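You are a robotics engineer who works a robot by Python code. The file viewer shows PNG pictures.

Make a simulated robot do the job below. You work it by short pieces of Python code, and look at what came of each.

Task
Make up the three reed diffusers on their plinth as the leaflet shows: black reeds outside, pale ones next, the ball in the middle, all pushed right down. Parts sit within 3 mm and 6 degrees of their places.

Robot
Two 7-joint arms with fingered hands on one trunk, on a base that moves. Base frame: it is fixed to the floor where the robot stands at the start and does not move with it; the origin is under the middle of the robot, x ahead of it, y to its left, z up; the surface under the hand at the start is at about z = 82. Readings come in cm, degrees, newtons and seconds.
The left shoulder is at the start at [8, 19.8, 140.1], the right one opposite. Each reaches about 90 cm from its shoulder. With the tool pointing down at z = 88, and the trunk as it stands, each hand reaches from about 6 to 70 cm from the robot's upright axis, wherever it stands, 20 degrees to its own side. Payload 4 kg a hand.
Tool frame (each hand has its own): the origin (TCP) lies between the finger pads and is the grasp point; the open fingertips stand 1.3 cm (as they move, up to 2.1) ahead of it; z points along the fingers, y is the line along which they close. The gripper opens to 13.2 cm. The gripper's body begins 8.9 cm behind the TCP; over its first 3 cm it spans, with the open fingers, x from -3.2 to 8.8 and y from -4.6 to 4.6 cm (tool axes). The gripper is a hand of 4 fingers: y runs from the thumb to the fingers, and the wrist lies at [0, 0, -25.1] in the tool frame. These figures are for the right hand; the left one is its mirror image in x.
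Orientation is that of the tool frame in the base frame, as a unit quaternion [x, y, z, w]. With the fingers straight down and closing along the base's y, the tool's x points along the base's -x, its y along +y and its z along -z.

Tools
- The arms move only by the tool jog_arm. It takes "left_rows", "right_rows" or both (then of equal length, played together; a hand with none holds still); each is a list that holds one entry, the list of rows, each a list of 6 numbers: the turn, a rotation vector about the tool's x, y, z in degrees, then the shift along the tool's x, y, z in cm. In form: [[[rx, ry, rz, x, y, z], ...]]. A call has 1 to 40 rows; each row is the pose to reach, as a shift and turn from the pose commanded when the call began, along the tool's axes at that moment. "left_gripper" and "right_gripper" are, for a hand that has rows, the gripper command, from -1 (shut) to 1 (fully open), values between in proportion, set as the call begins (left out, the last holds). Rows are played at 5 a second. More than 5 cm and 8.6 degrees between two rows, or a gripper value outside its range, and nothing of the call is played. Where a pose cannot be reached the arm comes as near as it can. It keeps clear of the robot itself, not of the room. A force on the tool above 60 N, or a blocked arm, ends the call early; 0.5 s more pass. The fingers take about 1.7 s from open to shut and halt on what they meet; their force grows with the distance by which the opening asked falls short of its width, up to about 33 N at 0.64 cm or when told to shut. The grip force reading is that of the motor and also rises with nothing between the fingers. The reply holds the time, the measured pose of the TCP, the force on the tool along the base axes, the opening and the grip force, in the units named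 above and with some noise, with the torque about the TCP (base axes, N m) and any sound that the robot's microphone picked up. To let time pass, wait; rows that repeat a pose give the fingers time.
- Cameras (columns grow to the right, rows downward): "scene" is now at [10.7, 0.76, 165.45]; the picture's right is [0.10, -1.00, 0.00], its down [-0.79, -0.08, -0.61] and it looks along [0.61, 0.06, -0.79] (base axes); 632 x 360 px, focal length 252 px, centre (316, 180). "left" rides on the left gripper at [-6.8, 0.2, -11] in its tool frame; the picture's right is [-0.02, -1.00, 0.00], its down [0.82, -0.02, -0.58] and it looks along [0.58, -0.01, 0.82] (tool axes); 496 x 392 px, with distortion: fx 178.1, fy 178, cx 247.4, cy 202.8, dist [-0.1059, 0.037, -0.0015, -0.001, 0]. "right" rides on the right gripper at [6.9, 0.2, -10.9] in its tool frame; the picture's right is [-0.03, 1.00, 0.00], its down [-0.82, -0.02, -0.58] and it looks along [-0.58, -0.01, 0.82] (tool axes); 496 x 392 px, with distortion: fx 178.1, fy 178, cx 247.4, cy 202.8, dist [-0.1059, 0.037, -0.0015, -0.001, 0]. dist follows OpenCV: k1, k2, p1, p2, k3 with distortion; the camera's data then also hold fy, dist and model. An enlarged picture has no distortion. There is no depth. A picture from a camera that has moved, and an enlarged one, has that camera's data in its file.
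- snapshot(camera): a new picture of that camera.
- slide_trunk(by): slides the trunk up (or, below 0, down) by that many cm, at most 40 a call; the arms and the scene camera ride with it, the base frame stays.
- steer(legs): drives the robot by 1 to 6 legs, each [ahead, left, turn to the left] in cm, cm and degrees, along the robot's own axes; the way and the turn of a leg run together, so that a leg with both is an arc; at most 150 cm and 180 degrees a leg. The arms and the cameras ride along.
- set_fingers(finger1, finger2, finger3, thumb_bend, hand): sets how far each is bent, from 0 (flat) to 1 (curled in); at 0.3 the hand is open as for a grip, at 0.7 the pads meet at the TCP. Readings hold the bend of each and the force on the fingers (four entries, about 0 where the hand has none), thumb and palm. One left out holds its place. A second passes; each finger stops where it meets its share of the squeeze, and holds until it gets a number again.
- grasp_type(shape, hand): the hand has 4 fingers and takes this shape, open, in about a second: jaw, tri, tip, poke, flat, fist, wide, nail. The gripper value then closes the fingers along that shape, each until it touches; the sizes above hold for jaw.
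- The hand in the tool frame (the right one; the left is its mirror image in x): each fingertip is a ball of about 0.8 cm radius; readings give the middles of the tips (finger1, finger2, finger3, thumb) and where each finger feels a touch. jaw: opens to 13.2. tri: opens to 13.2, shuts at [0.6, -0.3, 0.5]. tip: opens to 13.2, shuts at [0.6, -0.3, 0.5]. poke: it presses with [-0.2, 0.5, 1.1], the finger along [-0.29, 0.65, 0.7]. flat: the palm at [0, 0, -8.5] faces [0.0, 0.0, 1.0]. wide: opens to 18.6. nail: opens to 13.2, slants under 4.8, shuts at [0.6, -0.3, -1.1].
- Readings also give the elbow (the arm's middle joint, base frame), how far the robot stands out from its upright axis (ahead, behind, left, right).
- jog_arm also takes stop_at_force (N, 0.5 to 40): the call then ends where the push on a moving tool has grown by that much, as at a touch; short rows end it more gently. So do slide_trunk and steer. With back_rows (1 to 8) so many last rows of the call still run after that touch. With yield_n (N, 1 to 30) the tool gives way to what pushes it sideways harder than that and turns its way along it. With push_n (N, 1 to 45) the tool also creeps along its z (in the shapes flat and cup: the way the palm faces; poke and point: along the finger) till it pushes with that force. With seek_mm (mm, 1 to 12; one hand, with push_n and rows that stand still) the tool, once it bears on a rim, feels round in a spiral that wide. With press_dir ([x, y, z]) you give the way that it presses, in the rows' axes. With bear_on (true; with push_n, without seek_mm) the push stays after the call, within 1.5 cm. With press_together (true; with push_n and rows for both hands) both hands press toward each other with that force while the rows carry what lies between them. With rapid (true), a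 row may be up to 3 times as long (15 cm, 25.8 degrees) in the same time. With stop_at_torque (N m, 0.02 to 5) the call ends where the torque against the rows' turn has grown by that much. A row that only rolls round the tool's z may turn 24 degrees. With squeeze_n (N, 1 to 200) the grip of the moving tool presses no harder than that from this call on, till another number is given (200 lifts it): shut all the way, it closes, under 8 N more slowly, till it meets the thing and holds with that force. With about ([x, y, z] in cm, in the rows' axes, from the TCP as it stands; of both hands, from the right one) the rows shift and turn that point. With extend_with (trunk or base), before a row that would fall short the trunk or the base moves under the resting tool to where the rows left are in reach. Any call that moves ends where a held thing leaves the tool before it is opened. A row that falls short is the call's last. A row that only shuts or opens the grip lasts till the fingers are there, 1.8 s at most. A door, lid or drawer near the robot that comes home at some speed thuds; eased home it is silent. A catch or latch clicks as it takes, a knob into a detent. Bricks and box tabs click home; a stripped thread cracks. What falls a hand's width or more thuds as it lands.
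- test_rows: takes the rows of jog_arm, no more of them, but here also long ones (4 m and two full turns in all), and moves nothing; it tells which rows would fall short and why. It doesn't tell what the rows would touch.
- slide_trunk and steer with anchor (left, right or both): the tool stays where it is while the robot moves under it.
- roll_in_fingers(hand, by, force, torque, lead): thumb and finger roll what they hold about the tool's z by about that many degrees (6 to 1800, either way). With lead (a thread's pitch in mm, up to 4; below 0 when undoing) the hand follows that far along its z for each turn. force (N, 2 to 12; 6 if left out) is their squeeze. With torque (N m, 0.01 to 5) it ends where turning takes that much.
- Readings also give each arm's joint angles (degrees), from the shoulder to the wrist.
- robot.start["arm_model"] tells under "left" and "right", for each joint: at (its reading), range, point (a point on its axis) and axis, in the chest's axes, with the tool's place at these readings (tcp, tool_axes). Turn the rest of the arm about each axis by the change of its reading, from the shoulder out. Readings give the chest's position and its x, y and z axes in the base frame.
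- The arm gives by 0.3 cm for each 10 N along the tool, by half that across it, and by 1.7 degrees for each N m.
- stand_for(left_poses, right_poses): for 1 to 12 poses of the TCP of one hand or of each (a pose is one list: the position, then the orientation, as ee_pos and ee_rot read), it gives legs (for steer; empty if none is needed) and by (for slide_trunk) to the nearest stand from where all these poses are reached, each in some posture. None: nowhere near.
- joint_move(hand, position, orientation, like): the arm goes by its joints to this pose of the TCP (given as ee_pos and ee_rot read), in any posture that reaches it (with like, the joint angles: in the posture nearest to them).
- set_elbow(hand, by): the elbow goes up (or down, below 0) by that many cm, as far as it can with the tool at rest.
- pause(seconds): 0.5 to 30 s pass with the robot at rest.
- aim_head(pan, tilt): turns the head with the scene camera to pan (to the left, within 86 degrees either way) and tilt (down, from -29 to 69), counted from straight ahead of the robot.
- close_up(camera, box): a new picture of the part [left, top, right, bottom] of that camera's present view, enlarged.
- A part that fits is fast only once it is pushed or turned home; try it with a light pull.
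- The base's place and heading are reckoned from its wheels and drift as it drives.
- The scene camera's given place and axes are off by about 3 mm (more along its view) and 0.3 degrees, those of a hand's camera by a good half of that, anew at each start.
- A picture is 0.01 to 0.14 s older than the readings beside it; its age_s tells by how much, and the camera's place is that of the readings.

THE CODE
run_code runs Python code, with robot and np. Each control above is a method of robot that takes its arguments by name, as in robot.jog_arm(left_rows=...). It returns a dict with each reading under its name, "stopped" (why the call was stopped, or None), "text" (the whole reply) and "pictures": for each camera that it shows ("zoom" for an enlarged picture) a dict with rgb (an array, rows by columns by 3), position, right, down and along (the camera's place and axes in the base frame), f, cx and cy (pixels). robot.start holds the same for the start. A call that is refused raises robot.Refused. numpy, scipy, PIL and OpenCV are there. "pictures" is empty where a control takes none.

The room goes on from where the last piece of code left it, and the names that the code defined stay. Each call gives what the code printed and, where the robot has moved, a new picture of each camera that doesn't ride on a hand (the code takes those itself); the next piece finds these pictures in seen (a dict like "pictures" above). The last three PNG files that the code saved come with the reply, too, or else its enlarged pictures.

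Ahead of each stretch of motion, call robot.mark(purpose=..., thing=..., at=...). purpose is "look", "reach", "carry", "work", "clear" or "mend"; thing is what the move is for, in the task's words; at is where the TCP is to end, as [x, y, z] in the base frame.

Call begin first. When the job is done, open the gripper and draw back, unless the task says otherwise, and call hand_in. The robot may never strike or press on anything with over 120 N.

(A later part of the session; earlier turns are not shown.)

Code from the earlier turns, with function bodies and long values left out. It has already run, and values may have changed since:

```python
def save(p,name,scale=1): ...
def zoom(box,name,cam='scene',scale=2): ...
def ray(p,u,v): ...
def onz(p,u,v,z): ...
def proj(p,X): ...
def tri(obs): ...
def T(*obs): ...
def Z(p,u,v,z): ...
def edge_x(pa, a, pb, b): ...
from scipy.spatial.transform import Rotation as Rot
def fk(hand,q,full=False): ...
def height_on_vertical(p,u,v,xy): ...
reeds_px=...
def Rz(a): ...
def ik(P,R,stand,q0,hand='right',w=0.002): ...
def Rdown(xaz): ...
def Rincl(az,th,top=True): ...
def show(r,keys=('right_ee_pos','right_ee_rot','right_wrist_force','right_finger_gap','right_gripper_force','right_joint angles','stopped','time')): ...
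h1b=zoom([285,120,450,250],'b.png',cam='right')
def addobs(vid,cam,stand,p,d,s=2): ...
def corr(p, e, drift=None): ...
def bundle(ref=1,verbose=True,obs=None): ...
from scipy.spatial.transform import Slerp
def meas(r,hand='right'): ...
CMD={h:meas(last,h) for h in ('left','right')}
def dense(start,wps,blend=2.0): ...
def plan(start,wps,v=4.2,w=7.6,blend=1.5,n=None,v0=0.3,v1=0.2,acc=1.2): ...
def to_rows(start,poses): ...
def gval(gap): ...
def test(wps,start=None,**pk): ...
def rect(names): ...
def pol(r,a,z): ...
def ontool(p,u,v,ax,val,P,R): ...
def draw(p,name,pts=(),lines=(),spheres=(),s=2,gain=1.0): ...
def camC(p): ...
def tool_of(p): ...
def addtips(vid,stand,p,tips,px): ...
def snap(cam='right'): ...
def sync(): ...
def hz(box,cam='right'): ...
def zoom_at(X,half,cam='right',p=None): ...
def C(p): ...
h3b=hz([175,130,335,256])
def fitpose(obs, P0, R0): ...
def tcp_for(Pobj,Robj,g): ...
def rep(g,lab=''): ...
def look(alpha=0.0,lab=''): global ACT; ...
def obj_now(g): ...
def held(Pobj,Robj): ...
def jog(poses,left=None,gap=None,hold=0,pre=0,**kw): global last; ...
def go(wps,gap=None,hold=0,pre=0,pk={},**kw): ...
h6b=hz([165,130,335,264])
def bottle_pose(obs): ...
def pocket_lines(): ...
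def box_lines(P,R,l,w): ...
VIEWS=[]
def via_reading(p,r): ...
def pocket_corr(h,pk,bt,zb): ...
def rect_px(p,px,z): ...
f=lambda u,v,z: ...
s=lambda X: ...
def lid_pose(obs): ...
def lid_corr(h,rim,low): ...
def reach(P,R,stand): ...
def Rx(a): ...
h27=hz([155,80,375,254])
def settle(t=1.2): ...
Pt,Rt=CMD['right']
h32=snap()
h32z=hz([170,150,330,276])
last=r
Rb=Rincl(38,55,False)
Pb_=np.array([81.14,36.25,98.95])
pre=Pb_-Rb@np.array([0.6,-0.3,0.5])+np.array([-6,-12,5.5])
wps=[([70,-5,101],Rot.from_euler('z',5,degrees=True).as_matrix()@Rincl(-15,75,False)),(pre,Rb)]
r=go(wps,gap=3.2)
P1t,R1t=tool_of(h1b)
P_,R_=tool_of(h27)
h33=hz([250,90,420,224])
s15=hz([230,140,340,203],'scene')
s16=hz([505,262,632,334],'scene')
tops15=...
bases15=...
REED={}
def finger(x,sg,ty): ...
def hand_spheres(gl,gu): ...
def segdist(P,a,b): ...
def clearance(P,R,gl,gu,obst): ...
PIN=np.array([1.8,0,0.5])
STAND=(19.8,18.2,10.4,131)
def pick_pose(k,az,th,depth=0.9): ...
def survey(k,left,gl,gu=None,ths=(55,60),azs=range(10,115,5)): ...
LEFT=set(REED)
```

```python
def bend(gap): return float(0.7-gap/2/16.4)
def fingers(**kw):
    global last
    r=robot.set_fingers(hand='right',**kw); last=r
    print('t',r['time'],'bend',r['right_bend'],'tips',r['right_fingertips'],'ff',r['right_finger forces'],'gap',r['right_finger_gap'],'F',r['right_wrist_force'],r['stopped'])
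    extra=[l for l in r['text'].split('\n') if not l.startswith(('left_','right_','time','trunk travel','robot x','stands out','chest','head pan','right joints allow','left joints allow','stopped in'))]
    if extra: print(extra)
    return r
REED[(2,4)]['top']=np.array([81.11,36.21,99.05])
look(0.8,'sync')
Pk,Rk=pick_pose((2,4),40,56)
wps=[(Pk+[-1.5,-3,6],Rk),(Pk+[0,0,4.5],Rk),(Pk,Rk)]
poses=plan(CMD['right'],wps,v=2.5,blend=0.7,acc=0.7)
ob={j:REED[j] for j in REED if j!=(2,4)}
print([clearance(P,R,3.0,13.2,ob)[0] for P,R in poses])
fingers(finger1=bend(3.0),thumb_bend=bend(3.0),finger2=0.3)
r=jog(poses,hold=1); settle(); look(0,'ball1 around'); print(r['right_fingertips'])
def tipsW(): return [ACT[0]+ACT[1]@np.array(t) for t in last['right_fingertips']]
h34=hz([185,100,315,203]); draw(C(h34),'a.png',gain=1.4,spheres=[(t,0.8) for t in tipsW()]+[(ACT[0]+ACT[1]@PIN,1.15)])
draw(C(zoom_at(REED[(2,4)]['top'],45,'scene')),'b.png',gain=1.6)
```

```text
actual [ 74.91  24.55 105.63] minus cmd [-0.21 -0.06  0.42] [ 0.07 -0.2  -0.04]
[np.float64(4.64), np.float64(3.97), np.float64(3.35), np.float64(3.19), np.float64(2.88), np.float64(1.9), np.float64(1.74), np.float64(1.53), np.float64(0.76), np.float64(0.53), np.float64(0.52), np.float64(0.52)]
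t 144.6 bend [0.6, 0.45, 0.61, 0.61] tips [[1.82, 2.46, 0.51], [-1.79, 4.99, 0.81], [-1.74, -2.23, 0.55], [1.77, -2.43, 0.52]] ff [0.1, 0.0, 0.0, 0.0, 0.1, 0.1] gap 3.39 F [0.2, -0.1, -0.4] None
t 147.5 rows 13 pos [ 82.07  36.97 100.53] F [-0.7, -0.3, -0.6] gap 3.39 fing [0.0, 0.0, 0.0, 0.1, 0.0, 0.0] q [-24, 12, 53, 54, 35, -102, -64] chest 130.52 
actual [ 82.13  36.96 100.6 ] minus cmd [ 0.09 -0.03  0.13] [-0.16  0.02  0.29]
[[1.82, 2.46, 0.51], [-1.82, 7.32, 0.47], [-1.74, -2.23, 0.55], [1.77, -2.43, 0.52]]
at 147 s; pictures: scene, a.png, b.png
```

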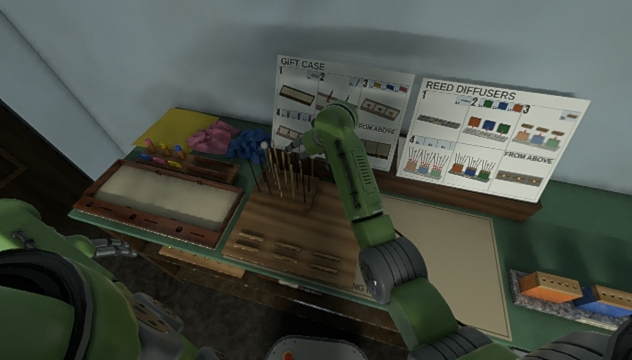

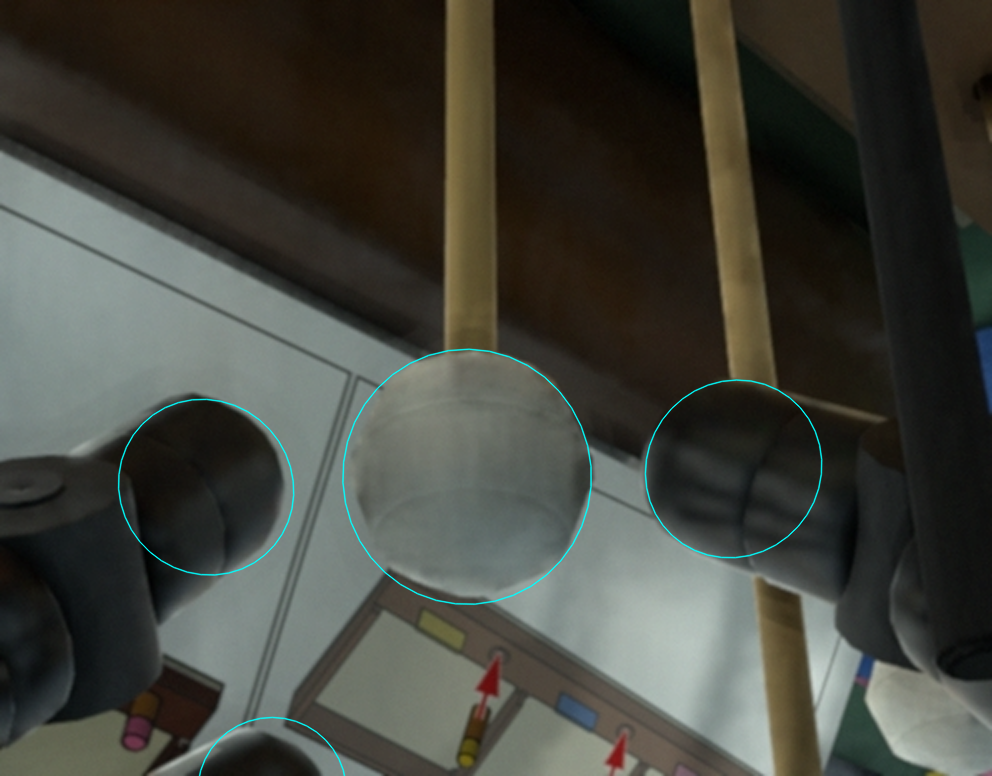

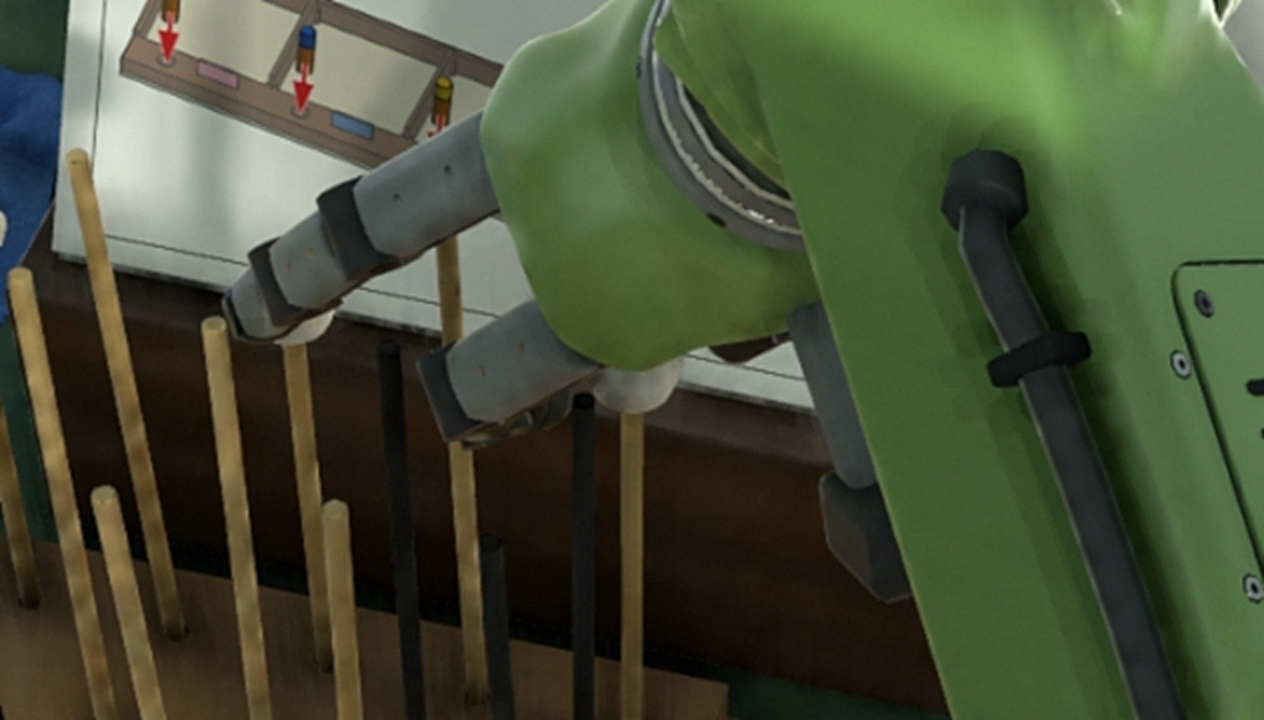

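```python
fingers(finger1=0.69,thumb_bend=0.69); settle(); look(0,'ball1 pinched')
h35=hz([185,100,315,203]); draw(C(h35),'a.png',gain=1.4,spheres=[(t,0.8) for t in tipsW()]+[(ACT[0]+ACT[1]@PIN,1.15)])
h35b=hz([185,20,315,123]); draw(C(h35b),'b.png',gain=1.6)
```

```text
t 148.7 bend [0.58, 0.3, 0.61, 0.69] tips [[1.83, 2.66, 0.93], [-1.82, 7.32, 0.47], [-1.74, -2.23, 0.55], [1.82, -0.58, 0.39]] ff [6.0, 0.0, 0.1, 0.1, 6.1, 0.1] gap 1.82 F [-1.1, 0.4, 2.3] None
actual [ 82.11  36.91 100.62] minus cmd [ 0.07 -0.08  0.14] [-0.09 -0.07  0.19]
at 149 s; pictures: scene, a.png, b.png
```

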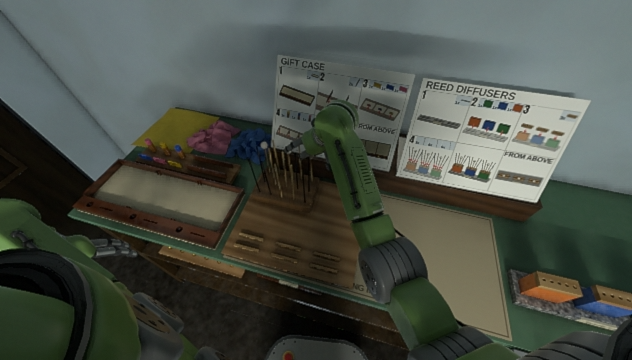

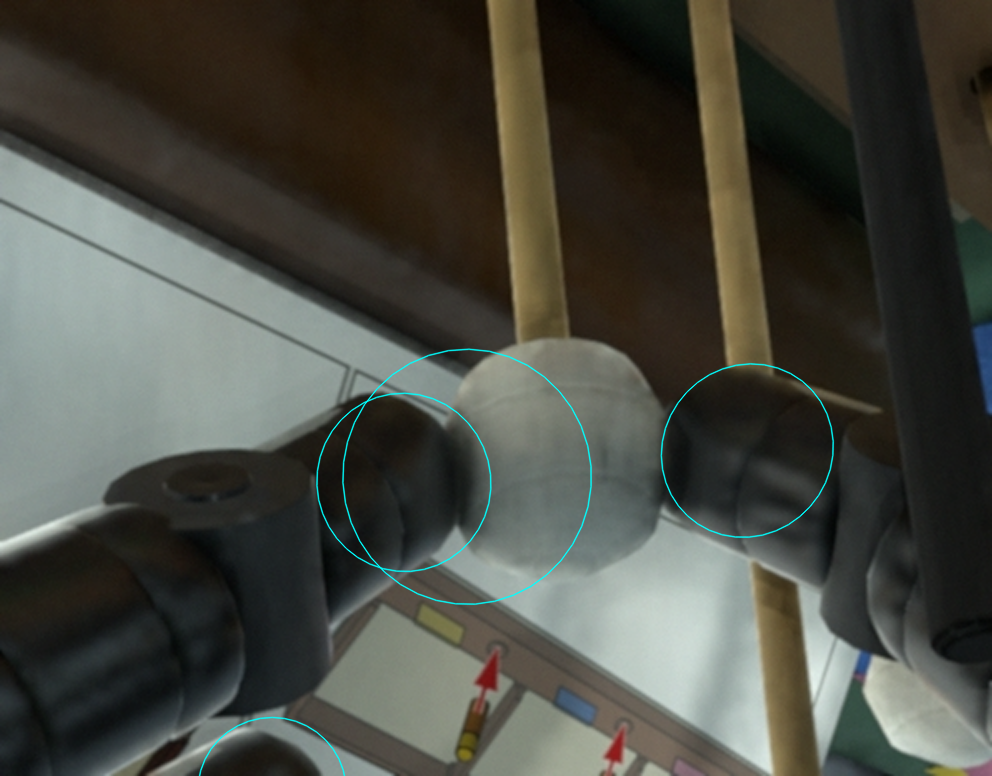

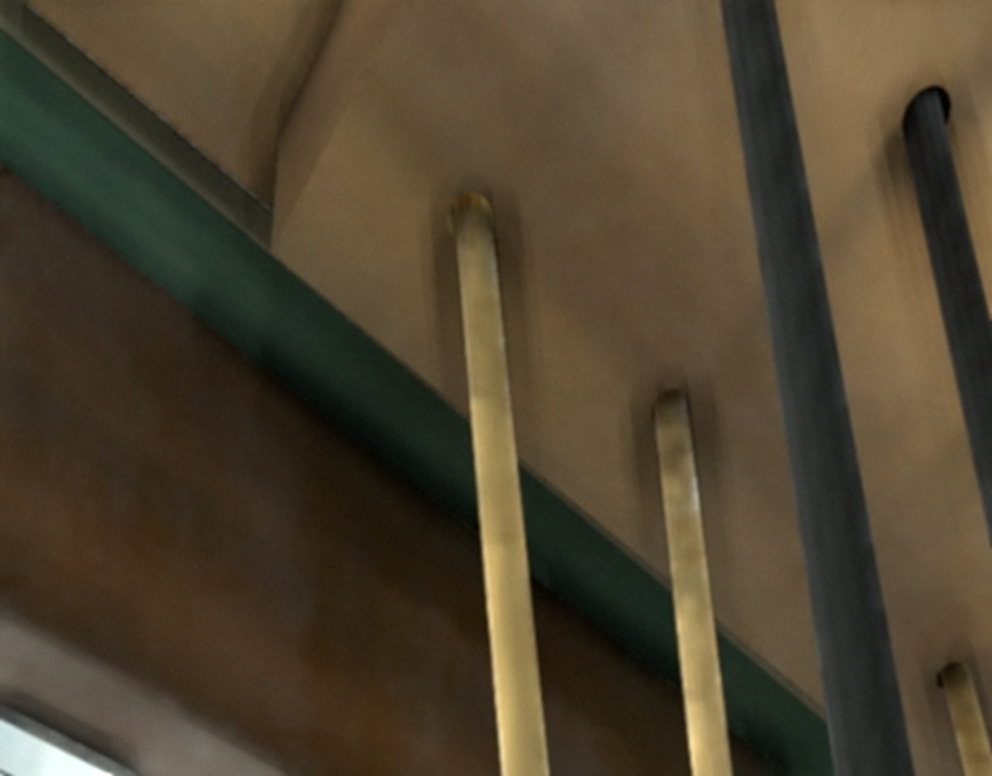

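```python
robot.mark(purpose='mend',thing='ball reed',at=CMD['right'][0].tolist())
fingers(finger1=0.65,thumb_bend=0.65); settle(); look(0,'ball1 pinched')
h35=hz([165,20,395,202]); draw(C(h35),'a.png',gain=1.4,spheres=[(t,0.8) for t in tipsW()]+[(ACT[0]+ACT[1]@PIN,1.15)]); print([l for l in last['text'].split('\n') if l.startswith('right')])
```

```text
t 150.0 bend [0.63, 0.3, 0.61, 0.66] tips [[1.81, 1.9, 0.72], [-1.82, 7.32, 0.47], [-1.74, -2.23, 0.55], [1.77, -1.29, 0.53]] ff [4.1, 0.0, 0.0, 0.0, 4.3, 0.0] gap 1.79 F [-0.7, 0.1, 1.2] None
actual [ 82.11  36.89 100.56] minus cmd [ 0.07 -0.1   0.09] [-0.17 -0.09  0.19]
['right_ee_pos: [82.15, 36.92, 100.48]', 'right_ee_rot: [-0.33, 0.898, 0.1, 0.275]', 'right_wrist_force: [-0.7, 0.1, 1.2]', 'right_mean force: [-0.14, 0.3, 0.69]', 'right_ft_torque: [0.0, -0.03, -0.03]', 'right_finger_gap: 1.79', 'right_gripper_force: 4.0', 'right_shape: fingers', 'right_bend: [0.63, 0.3, 0.61, 0.66]', 'right_finger forces: [4.1, 0.0, 0.0, 0.0, 4.3, 0.0]', 'right_fingertips: [[1.81, 1.9, 0.72], [-1.82, 7.32, 0.47], [-1.74, -2.23, 0.55], [1.77, -1.29, 0.53]]', 'right_touch: [[1.74, 1.34, 0.81], -, -, [1.9, -0.91, 0.65]]', 'right_joint angles: [-24.3, 11.6, 53.1, 53.5, 34.6, -101.6, -63.5]', 'right_elbow: [47.69, 11.4, 110.31]']
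at 150 s; pictures: scene, a.png
```

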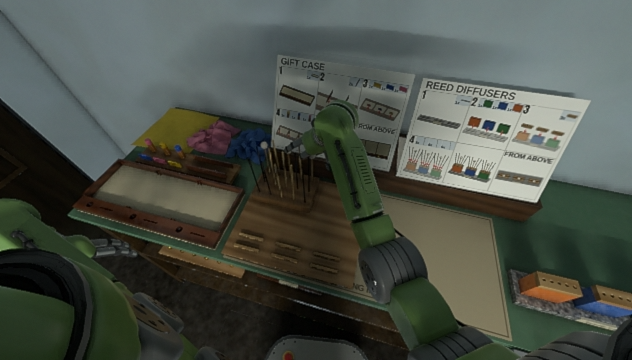

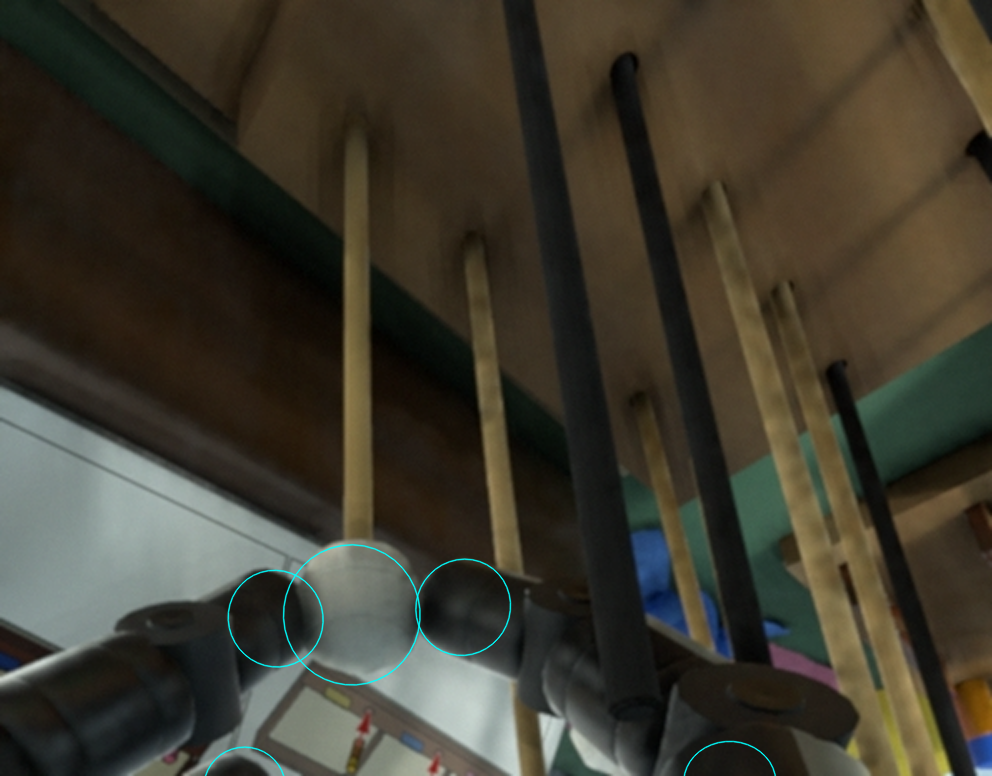

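```python
Pt,Rt=CMD['right']; u=np.array([0.025,0.005,1.0])
robot.mark(purpose='carry',thing='ball reed',at=[63,-58,101])
r=go([(Pt+u*5.5,Rt)],pk=dict(v=1.2,v0=0.2),stop_at_force=8); settle(); look(0,'ball1 up'); print(r['right_fingertips'])
h36=hz([190,25,310,120]); draw(C(h36),'a.png',gain=1.6); h36b=hz([190,110,310,205]); draw(C(h36b),'b.png',gain=1.4)
s17=zoom_at(np.array([81,36.2,95]),45,'scene'); draw(C(s17),'c.png',gain=1.8)
```

```text
t 152.5 rows 6 pos [ 82.24  37.2  105.97] F [-0.4, 0.4, 0.0] gap 1.74 fing [4.5, 0.0, 0.1, 0.1, 4.4, 0.1] q [-24, 15, 58, 51, 38, -110, -59] chest 130.43 
actual [ 82.13  37.28 106.02] minus cmd [-0.05  0.26  0.04] [-0.05 -0.03  0.2 ]
[[1.8, 2.12, 0.68], [-1.82, 7.32, 0.47], [-1.74, -2.23, 0.55], [1.8, -1.19, 0.3]]
at 153 s; pictures: scene, a.png, b.png, c.png
```

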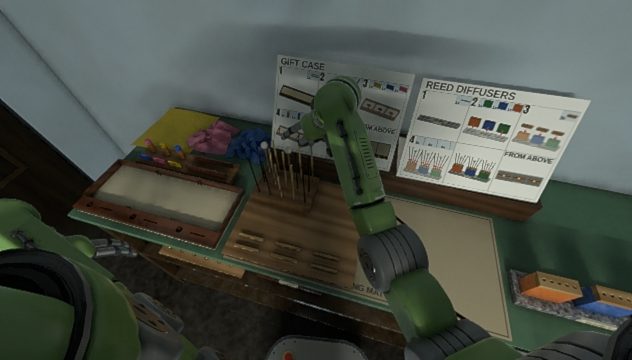

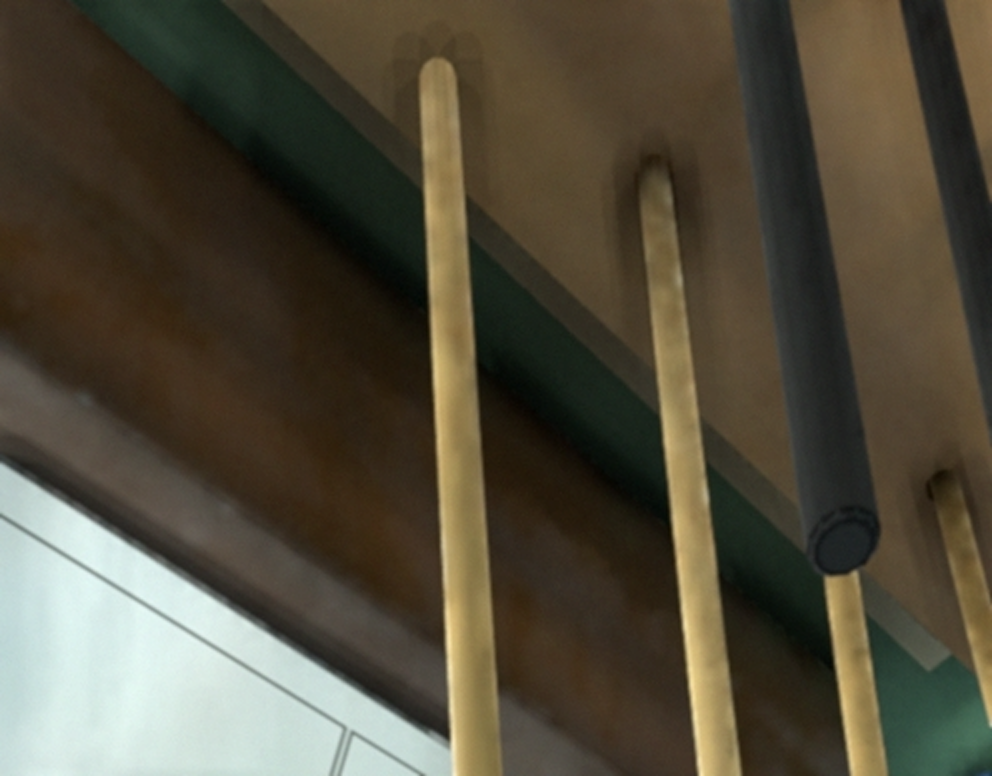

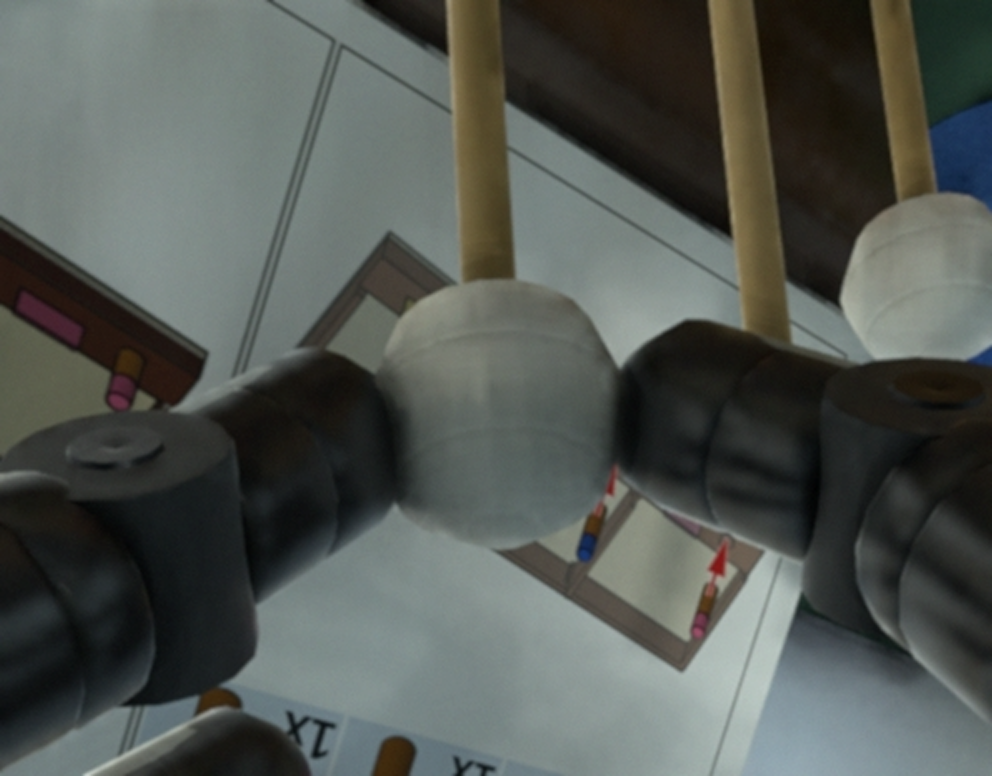

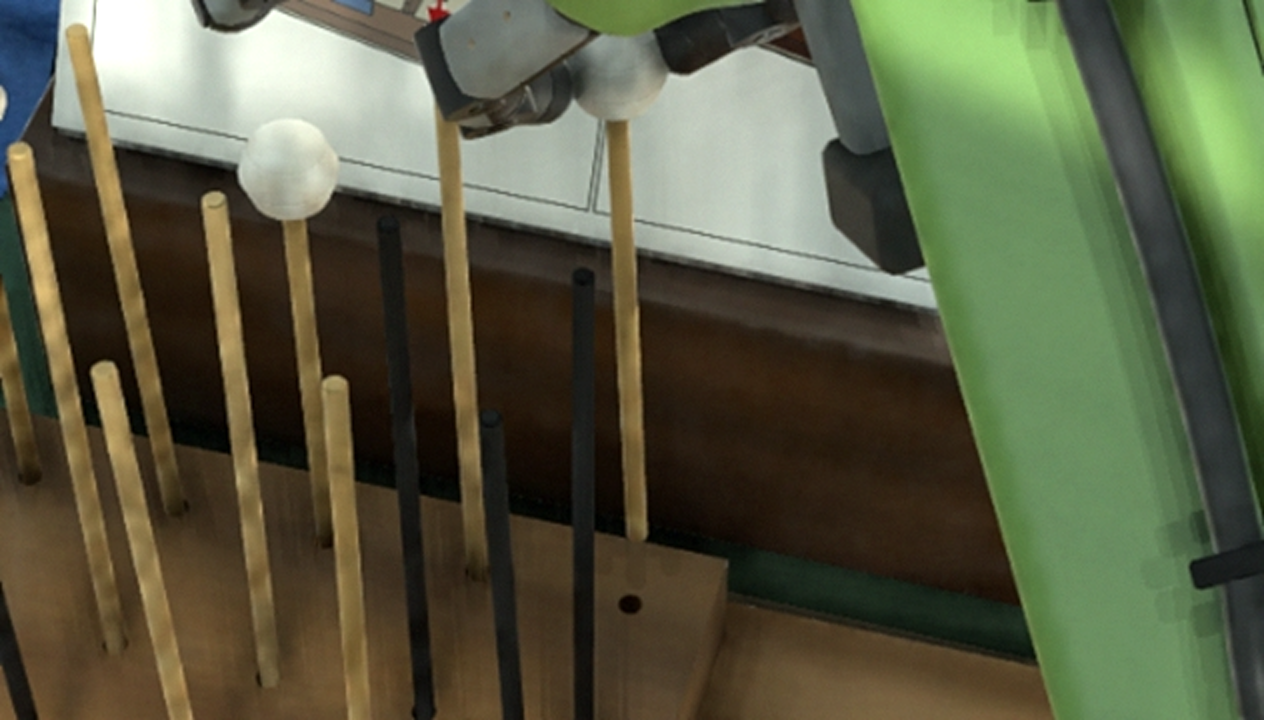

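```python
tip,res=T((C(h36),438,76),(C(s17),637,535)); ball,res2=T((C(h36b),500,412),(C(s17),619,72)); print(tip,res,ball,res2,np.linalg.norm(tip-ball))
toT=lambda X: ACT[1].T@(X-ACT[0])
print('tool: tip',toT(tip),'ball',toT(ball)); u=(ball-tip)/np.linalg.norm(ball-tip); print(u)
print('orange',[Z(C(s16),*q,91.85) for q in [(386,175),(461,193),(539,212),(616,230),(694,249)]]); print('blue',[Z(C(s16),*q,91.85) for q in [(983,315),(1064,335),(1147,355),(1230,375)]])
print('hand orange',[Z(C(h32z),*q,91.85) for q in [(377,198),(362,275),(350,346),(339,411),(328,470)]],[Z(C(h32z),*q,91.85) for q in [(302,652),(294,692),(288,731)]])
```

```text
[81.23 36.25 88.28] [0.07 0.07] [ 80.36  36.23 104.83] [0.09 0.09] 16.57015171895201
tool: tip [11.03 -0.19 13.95] ball [ 2.34  0.34 -0.15]
[-0.05 -0.    1.  ]
orange [array([ 62.79, -29.04,  91.85]), array([ 62.82, -30.73,  91.85]), array([ 62.84, -32.48,  91.85]), array([ 62.89, -34.19,  91.85]), array([ 62.91, -35.9 ,  91.85])]
blue [array([ 63.1 , -42.17,  91.85]), array([ 63.12, -43.88,  91.85]), array([ 63.15, -45.62,  91.85]), array([ 63.17, -47.35,  91.85])]
hand orange [array([ 62.72, -28.97,  91.85]), array([ 62.71, -30.66,  91.85]), array([ 62.74, -32.37,  91.85]), array([ 62.77, -34.09,  91.85]), array([ 62.78, -35.79,  91.85])] [array([ 63.  , -42.08,  91.85]), array([ 63.01, -43.74,  91.85]), array([ 63.05, -45.47,  91.85])]
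at 153 s; pictures: none, as the robot has not moved
```

```python
h37=hz([190,0,310,95]); draw(C(h37),'a.png',gain=1.8)
def on_sphere(p,u,v,c,L):
    o,d=ray(p,u/2,v/2); b=d@(c-o); return o+d*(b+np.sqrt(b*b-((c-o)@(c-o)-L*L)))
def near_ray(p,u,v,X):
    o,d=ray(p,u/2,v/2); return o+d*((X-o)@d)
tw=tipsW(); B=near_ray(C(h36b),500,412,(tw[0]+tw[3])/2); print('ball',B,toT(B),'scene miss',near_ray(C(s17),619,72,B)-B)
print('hole scene',Z(C(s17),630,604,85.92),'reed14',Z(C(h36),843,543,102.8),Z(C(s17),583,276,102.8))
for L in (15.2,15.5,15.8,16.1):
    X=on_sphere(C(h36),438,76,B,L); print(L,X,(B-X)/L,'scene miss',near_ray(C(s17),637,535,X)-X)
```

```text
ball [ 80.92  36.65 104.44] [1.98 0.3  0.56] scene miss [-0.11 -0.25 -0.19]
hole scene [80.85 36.26 85.92] reed14 [ 76.5   36.09 102.8 ] [ 76.34  35.86 102.8 ]
15.2 [80.92 36.07 89.25] [0.   0.04 1.  ] scene miss [-0.28 -0.06 -0.22]
15.5 [81.02 36.15 88.95] [-0.01  0.03  1.  ] scene miss [-0.19 -0.08 -0.17]
15.8 [81.12 36.23 88.65] [-0.01  0.03  1.  ] scene miss [-0.11 -0.11 -0.11]
16.1 [81.23 36.31 88.35] [-0.02  0.02  1.  ] scene miss [-0.03 -0.14 -0.05]
at 153 s; pictures: a.png
```

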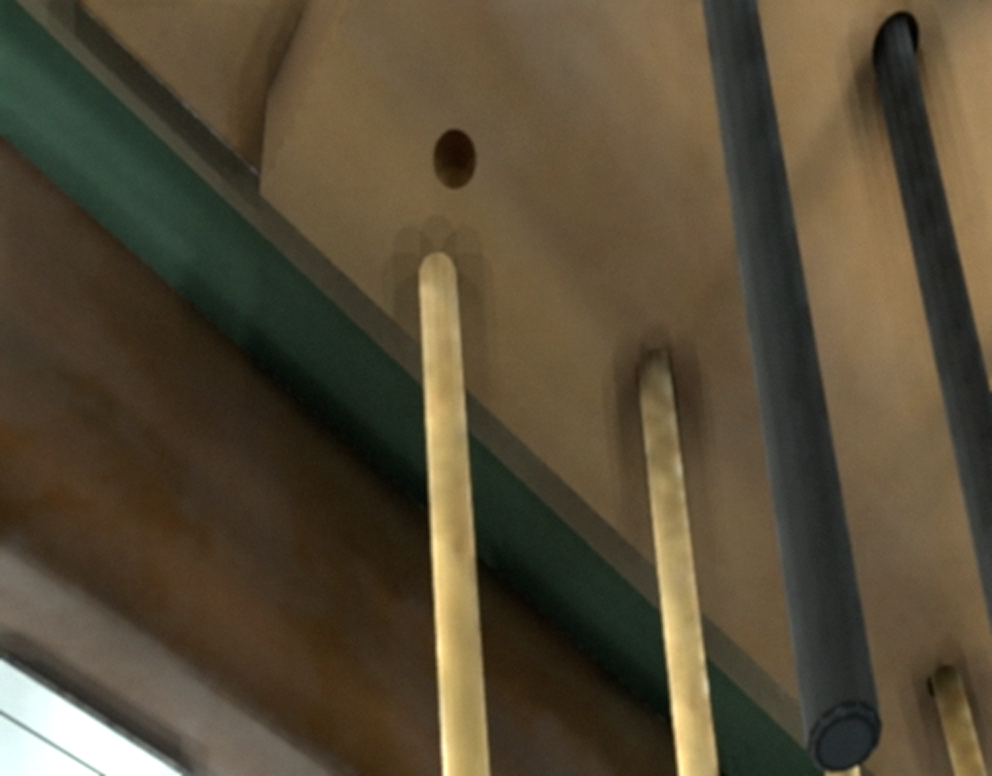

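```python
LB,LR=15.55,19.3
tipW=on_sphere(C(h36),438,76,B,LB); G=dict(tip=toT(tipW),top=toT(B)); print(G,Z(C(h37),455,159,85.92))
LID={'R':np.array([63.05,-58.52,91.85]),'M':np.array([63.05,-45.5,91.85]),'L':np.array([62.75,-32.38,91.85])}
LAZ={'R':90.0,'M':90.5,'L':90.7}
HS=[0,1.65,3.31]; HA=[0,5.8,11.6]
def hole(b,i):
    # i: +2 leftmost ... -2 rightmost ; returns mouth point on axis and upward axis
    e=Rz(LAZ[b])@np.array([1.,0,0]); s=np.sign(i); a=np.radians(HA[abs(i)])*s
    return LID[b]+e*s*HS[abs(i)], e*np.sin(a)+np.array([0,0,np.cos(a)])
def align(a,b):
    v=np.cross(a,b); n=np.linalg.norm(v)
    return np.eye(3) if n<1e-9 else Rot.from_rotvec(v/n*np.arctan2(n,a@b)).as_matrix()
def place_pose(G,X,u,az):
    uT=G['top']-G['tip']; uT=uT/np.linalg.norm(uT)
    R0=Rincl(az,56,False); R=align(R0@uT,u)@R0
    return X-R@G['tip'],R
H,U=hole('R',0); Pe,Re=place_pose(G,H+U*0.9,U,-60); print(Pe,reach(Pe,Re,STAND))
def carry_wps(Pe,Re,first=None):
    Pt,Rt=CMD['right']; sl=Slerp([0,1],Rot.from_matrix([Rt,Re])); Rm=lambda t: sl(t).as_matrix()
    return [([min(Pt[0],80),min(Pt[1]-13,24),max(Pt[2]+1.5,Pe[2]-2)],Rm(0.15)),([76,-8,Pe[2]+2.0],Rm(0.55)),(Pe+[2.5,8,2.6],Rm(0.97)),(Pe+[0,0,1.0],Re),(Pe,Re)]
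wps=carry_wps(Pe,Re); test(wps)
robot.mark(purpose='carry',thing='ball reed',at=(Pe-[0,0,9]).tolist())
r=go(wps,hold=2,pk=dict(blend=1.0)); settle(); look(0,'ball1 over'); print(r['right_fingertips'])
def tip_now(): return ACT[0]+ACT[1]@G['tip']
def hole_marks(b): return [hole(b,i)[0] for i in range(-2,3)]
h38=zoom_at(tip_now(),42); draw(C(h38),'a.png',gain=1.3); draw(C(h38),'b.png',gain=1.3,pts=hole_marks('R')+[tip_now()])
h38b=hz([190,110,310,205]); draw(C(h38b),'c.png',gain=1.4,pts=[ACT[0]+ACT[1]@G['top']])
```

```text
{'tip': array([10.85, -0.13, 13.33]), 'top': array([1.98, 0.3 , 0.56])} [80.94 36.42 85.92]
[ 63.4  -59.82 109.88] 53.8488246675841
28 every row is in reach
right fingertips at the last pose, as now bent (base frame): [[65.0, -57.8, 108.0], [70.9, -57.6, 110.4], [62.6, -62.5, 110.1], [62.0, -59.3, 108.2]]
t 159.3 rows 30 pos [ 63.7  -59.98 109.62] F [0.2, -0.5, 0.1] gap 1.74 fing [4.2, 0.0, 0.1, 0.1, 4.1, 0.0] q [73, 31, 53, 36, 36, -104, -59] chest 130.26 
actual [ 63.62 -60.01 109.64] minus cmd [ 0.22 -0.18 -0.24] [0.11 0.07 0.39]
[[1.8, 2.12, 0.68], [-1.82, 7.32, 0.47], [-1.74, -2.23, 0.55], [1.74, -1.1, 0.24]]
at 159 s; pictures: scene, a.png, b.png, c.png
```

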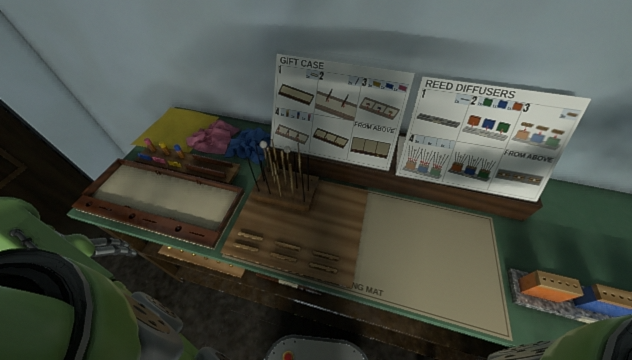

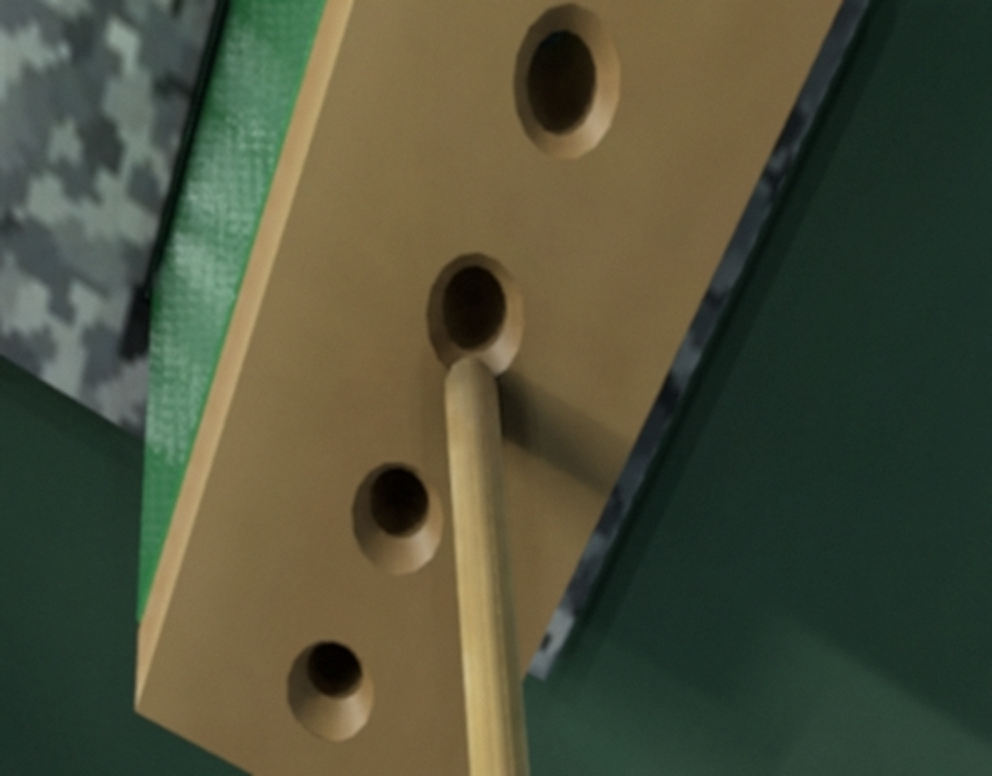

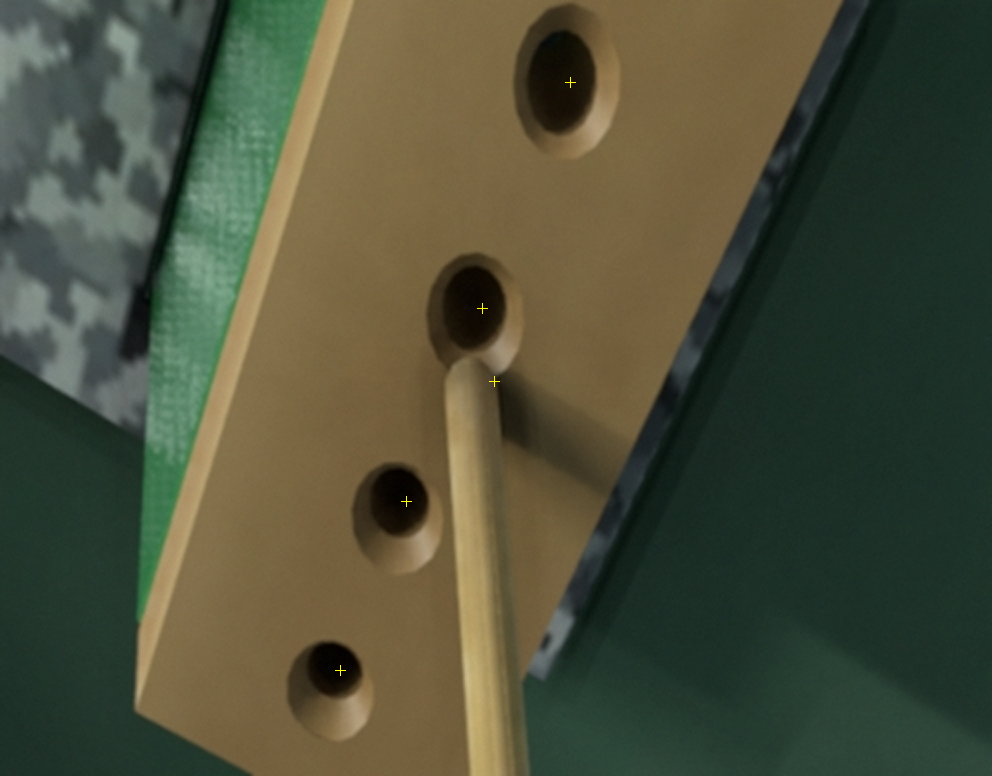

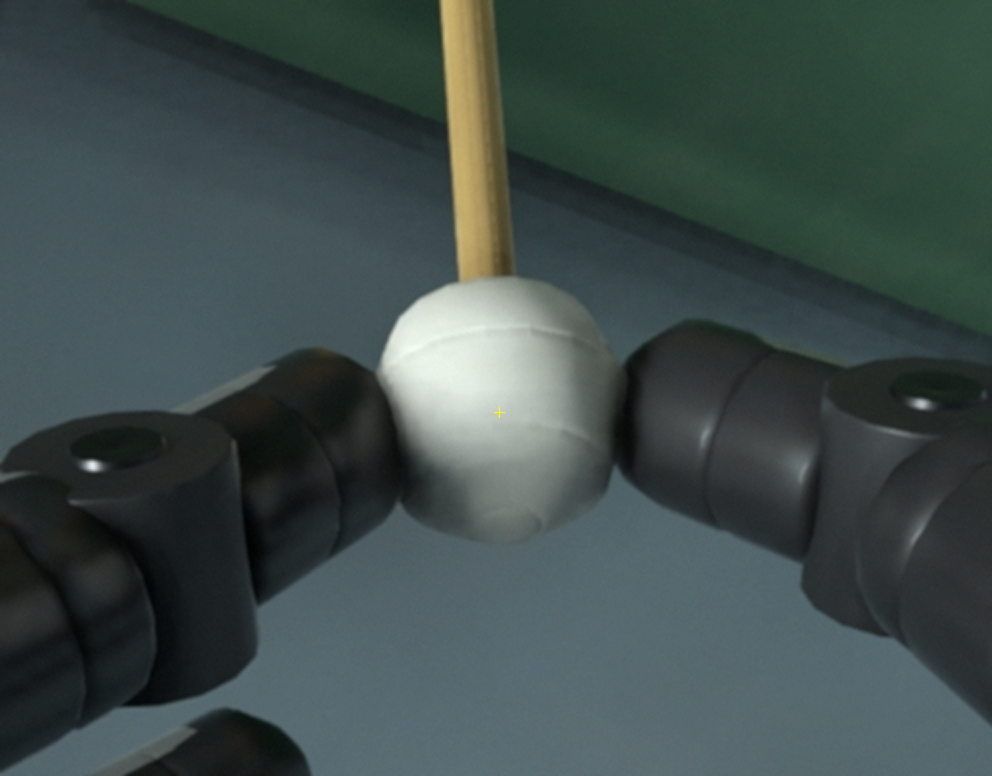

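```python
def update_tip(h,u,v,L):
    X=on_sphere(C(h),u,v,ACT[0]+ACT[1]@G['top'],L); G['tip']=ACT[1].T@(X-ACT[0]); return X
def axis_err(X,H,U):
    s=(X-H)@U; return H+s*U-X,s
X=update_tip(h38,472,388,LB); Hm=Z(C(h38),475,315,91.85); d,s=axis_err(X,Hm,U); uu=ACT[1]@(G['top']-G['tip'])/LB; print(X,Hm,d,s,uu)
print([Z(C(h38),*q,91.85) for q in [(567,80),(398,517),(331,690)]])
Pt,Rt=CMD['right']; robot.mark(purpose='work',thing='ball reed',at=(Pt-[0,0,8.8]).tolist())
poses=[(Pt+d,Rt),(Pt+d-U*0.15,Rt)]+plan((Pt+d-U*0.15,Rt),[(Pt+d-U*(s+2.5),Rt)],v=0.4,v0=0.15,v1=0.3,acc=0.15)
r=jog(poses,stop_at_force=2.5); settle(); look(0,'ball1 in'); print(tip_now(),r['right_fingertips'])
h39=zoom_at(Hm,42); draw(C(h39),'a.png',gain=1.3,pts=[tip_now()])
```

```text
[ 63.07 -58.82  92.51] [ 63.01 -58.59  91.85] [-0.06  0.22  0.  ] 0.6633984883846153 [0.01 0.01 1.  ]
[array([ 63.02, -56.87,  91.85]), array([ 63.03, -60.32,  91.85]), array([ 63.03, -62.05,  91.85])]
t 161.8 rows 11 pos [ 63.48 -59.62 106.44] F [0.0, 0.3, -0.2] gap 1.71 fing [4.3, 0.0, 0.1, 0.0, 4.1, 0.0] q [73, 28, 52, 38, 34, -101, -61] chest 130.26 
actual [ 63.43 -59.7  106.44] minus cmd [ 0.08 -0.1  -0.28] [0.14 0.04 0.29]
[ 62.89 -58.5   89.31] [[1.8, 2.12, 0.68], [-1.82, 7.32, 0.47], [-1.74, -2.23, 0.55], [1.74, -1.1, 0.24]]
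at 162 s; pictures: scene, a.png
```

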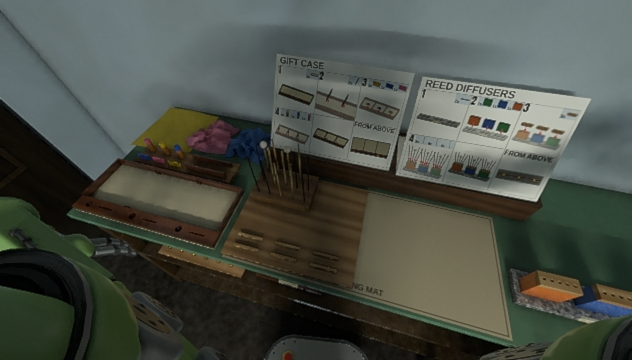

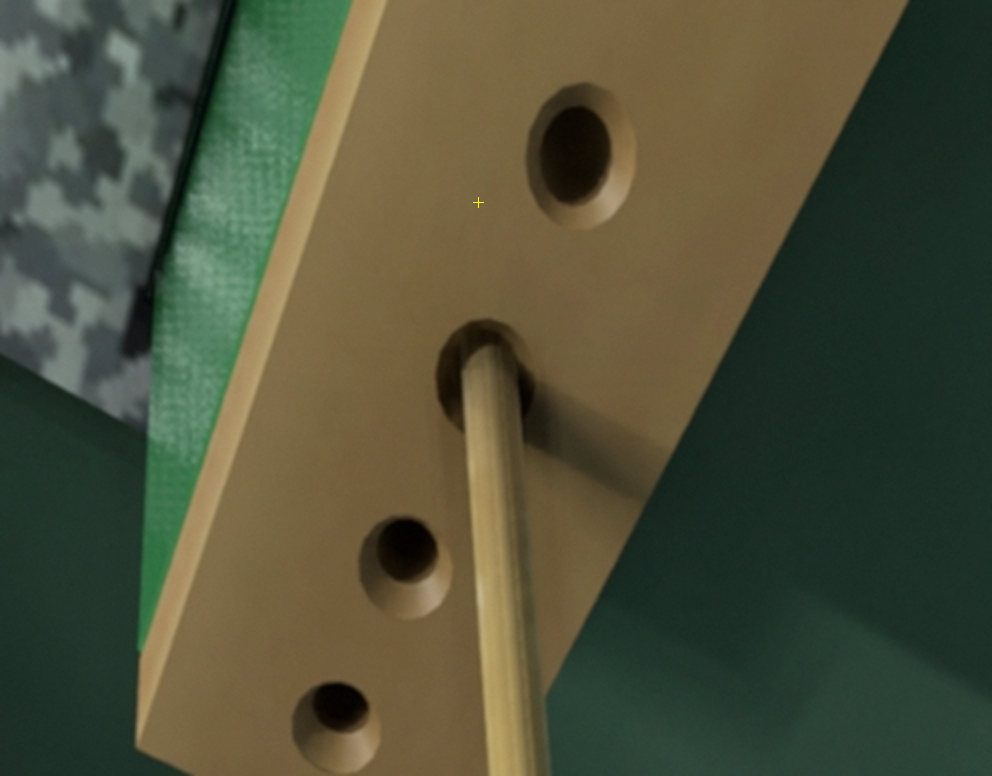

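```python
Pt,Rt=CMD['right']; Bw=ACT[0]+ACT[1]@G['top']; d,s=axis_err(Bw,Hm,U); print(Bw,d)
r=go([(Pt+d*0.7-U*6.4,Rt)],pk=dict(v=0.5,v0=0.3,v1=0.15,acc=0.08),stop_at_force=2.5); settle(); look(0,'ball1 down'); print(tip_now(),r['right_fingertips'])
draw(C(hz([165,50,335,200])),'a.png',gain=1.3,pts=[ACT[0]+ACT[1]@G['top']])
```

```text
[ 63.07 -58.39 104.86] [-0.05 -0.2   0.  ]
t 165.1 rows 16 pos [ 63.61 -59.61 101.11] F [-0.5, -0.5, 1.7] gap 1.71 fing [4.9, 0.1, 0.0, 0.0, 5.0, 0.0] q [73, 24, 48, 40, 31, -94, -64] chest 130.26 STOP stopped in row 14 (right hand): the force on the tool changed by as much as was asked; the
actual [ 63.51 -59.77 101.29] minus cmd [ 0.19 -0.05  0.  ] [0.2  0.17 0.4 ]
[ 62.93 -58.55  84.16] [[1.8, 2.12, 0.68], [-1.82, 7.32, 0.47], [-1.74, -2.23, 0.55], [1.74, -1.1, 0.24]]
at 165 s; pictures: scene, a.png
```

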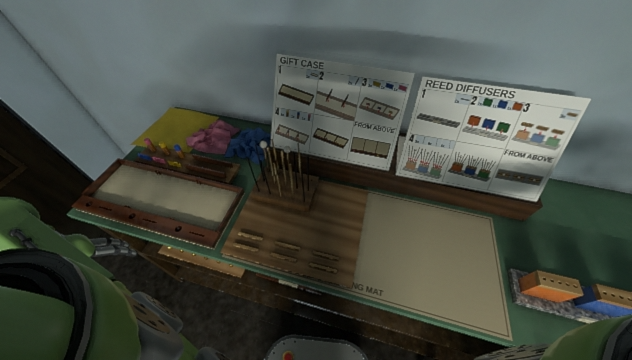

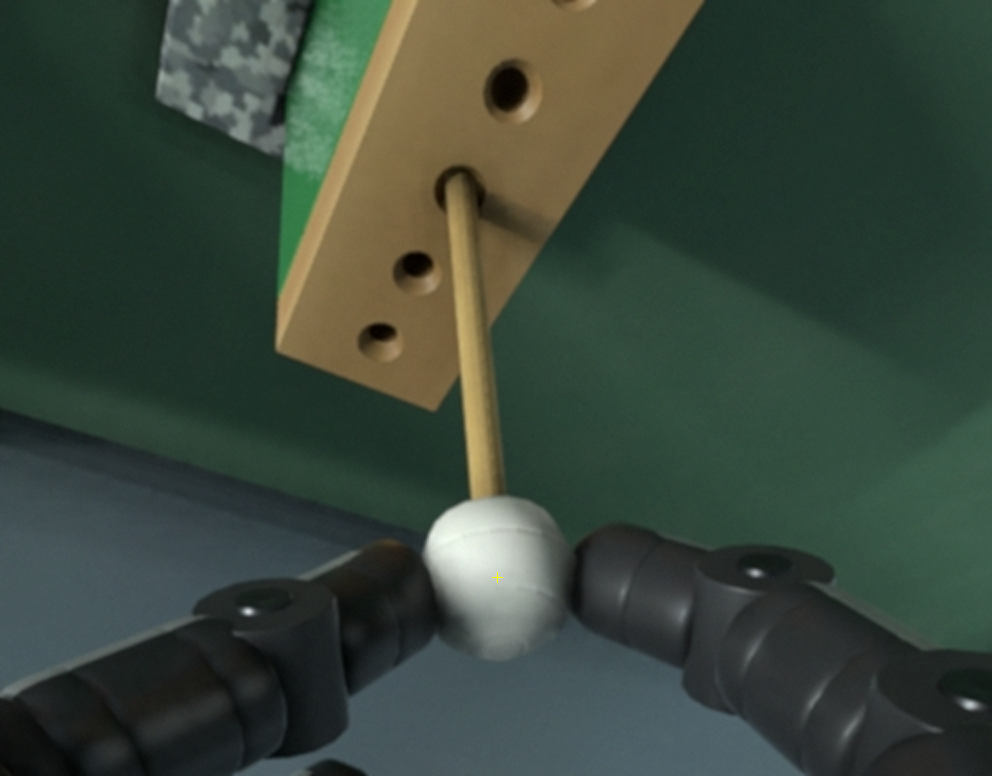

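```python
for a,b in [((359,700),(383,442)),((548,698),(521,438))]:
    X=Z(C(h3b),*a,93.44); Y=height_on_vertical(C(h3b),*b,X[:2]); print(X,Y,'floor depth',93.44-Y[2])
for a,b in [((381,631),(412,373)),((574,627),(549,368))]:
    X=Z(C(h6b),*a,90.57); Y=height_on_vertical(C(h6b),*b,X[:2]); print(X,Y,'floor depth',90.57-Y[2])
# leaflet: ball height over lid
```

```text
[ 61.37 -62.26  93.44] [ 61.41 -62.26  86.7 ] floor depth 6.739962585450542
[ 64.17 -62.27  93.44] [ 64.18 -62.27  86.62] floor depth 6.815671553885636
[76.84 18.55 90.57] [76.9  18.54 83.62] floor depth 6.952117529252675
[79.61 18.48 90.57] [79.65 18.48 83.58] floor depth 6.988580558548307
at 165 s; pictures: none, as the robot has not moved
```

```python
lf=hz([385,70,600,212],'scene'); draw(C(lf),'a.png'); lf2=hz([435,145,505,190],'scene'); draw(C(lf2),'b.png',gain=1.2)
```

```text
at 165 s; pictures: a.png, b.png
```

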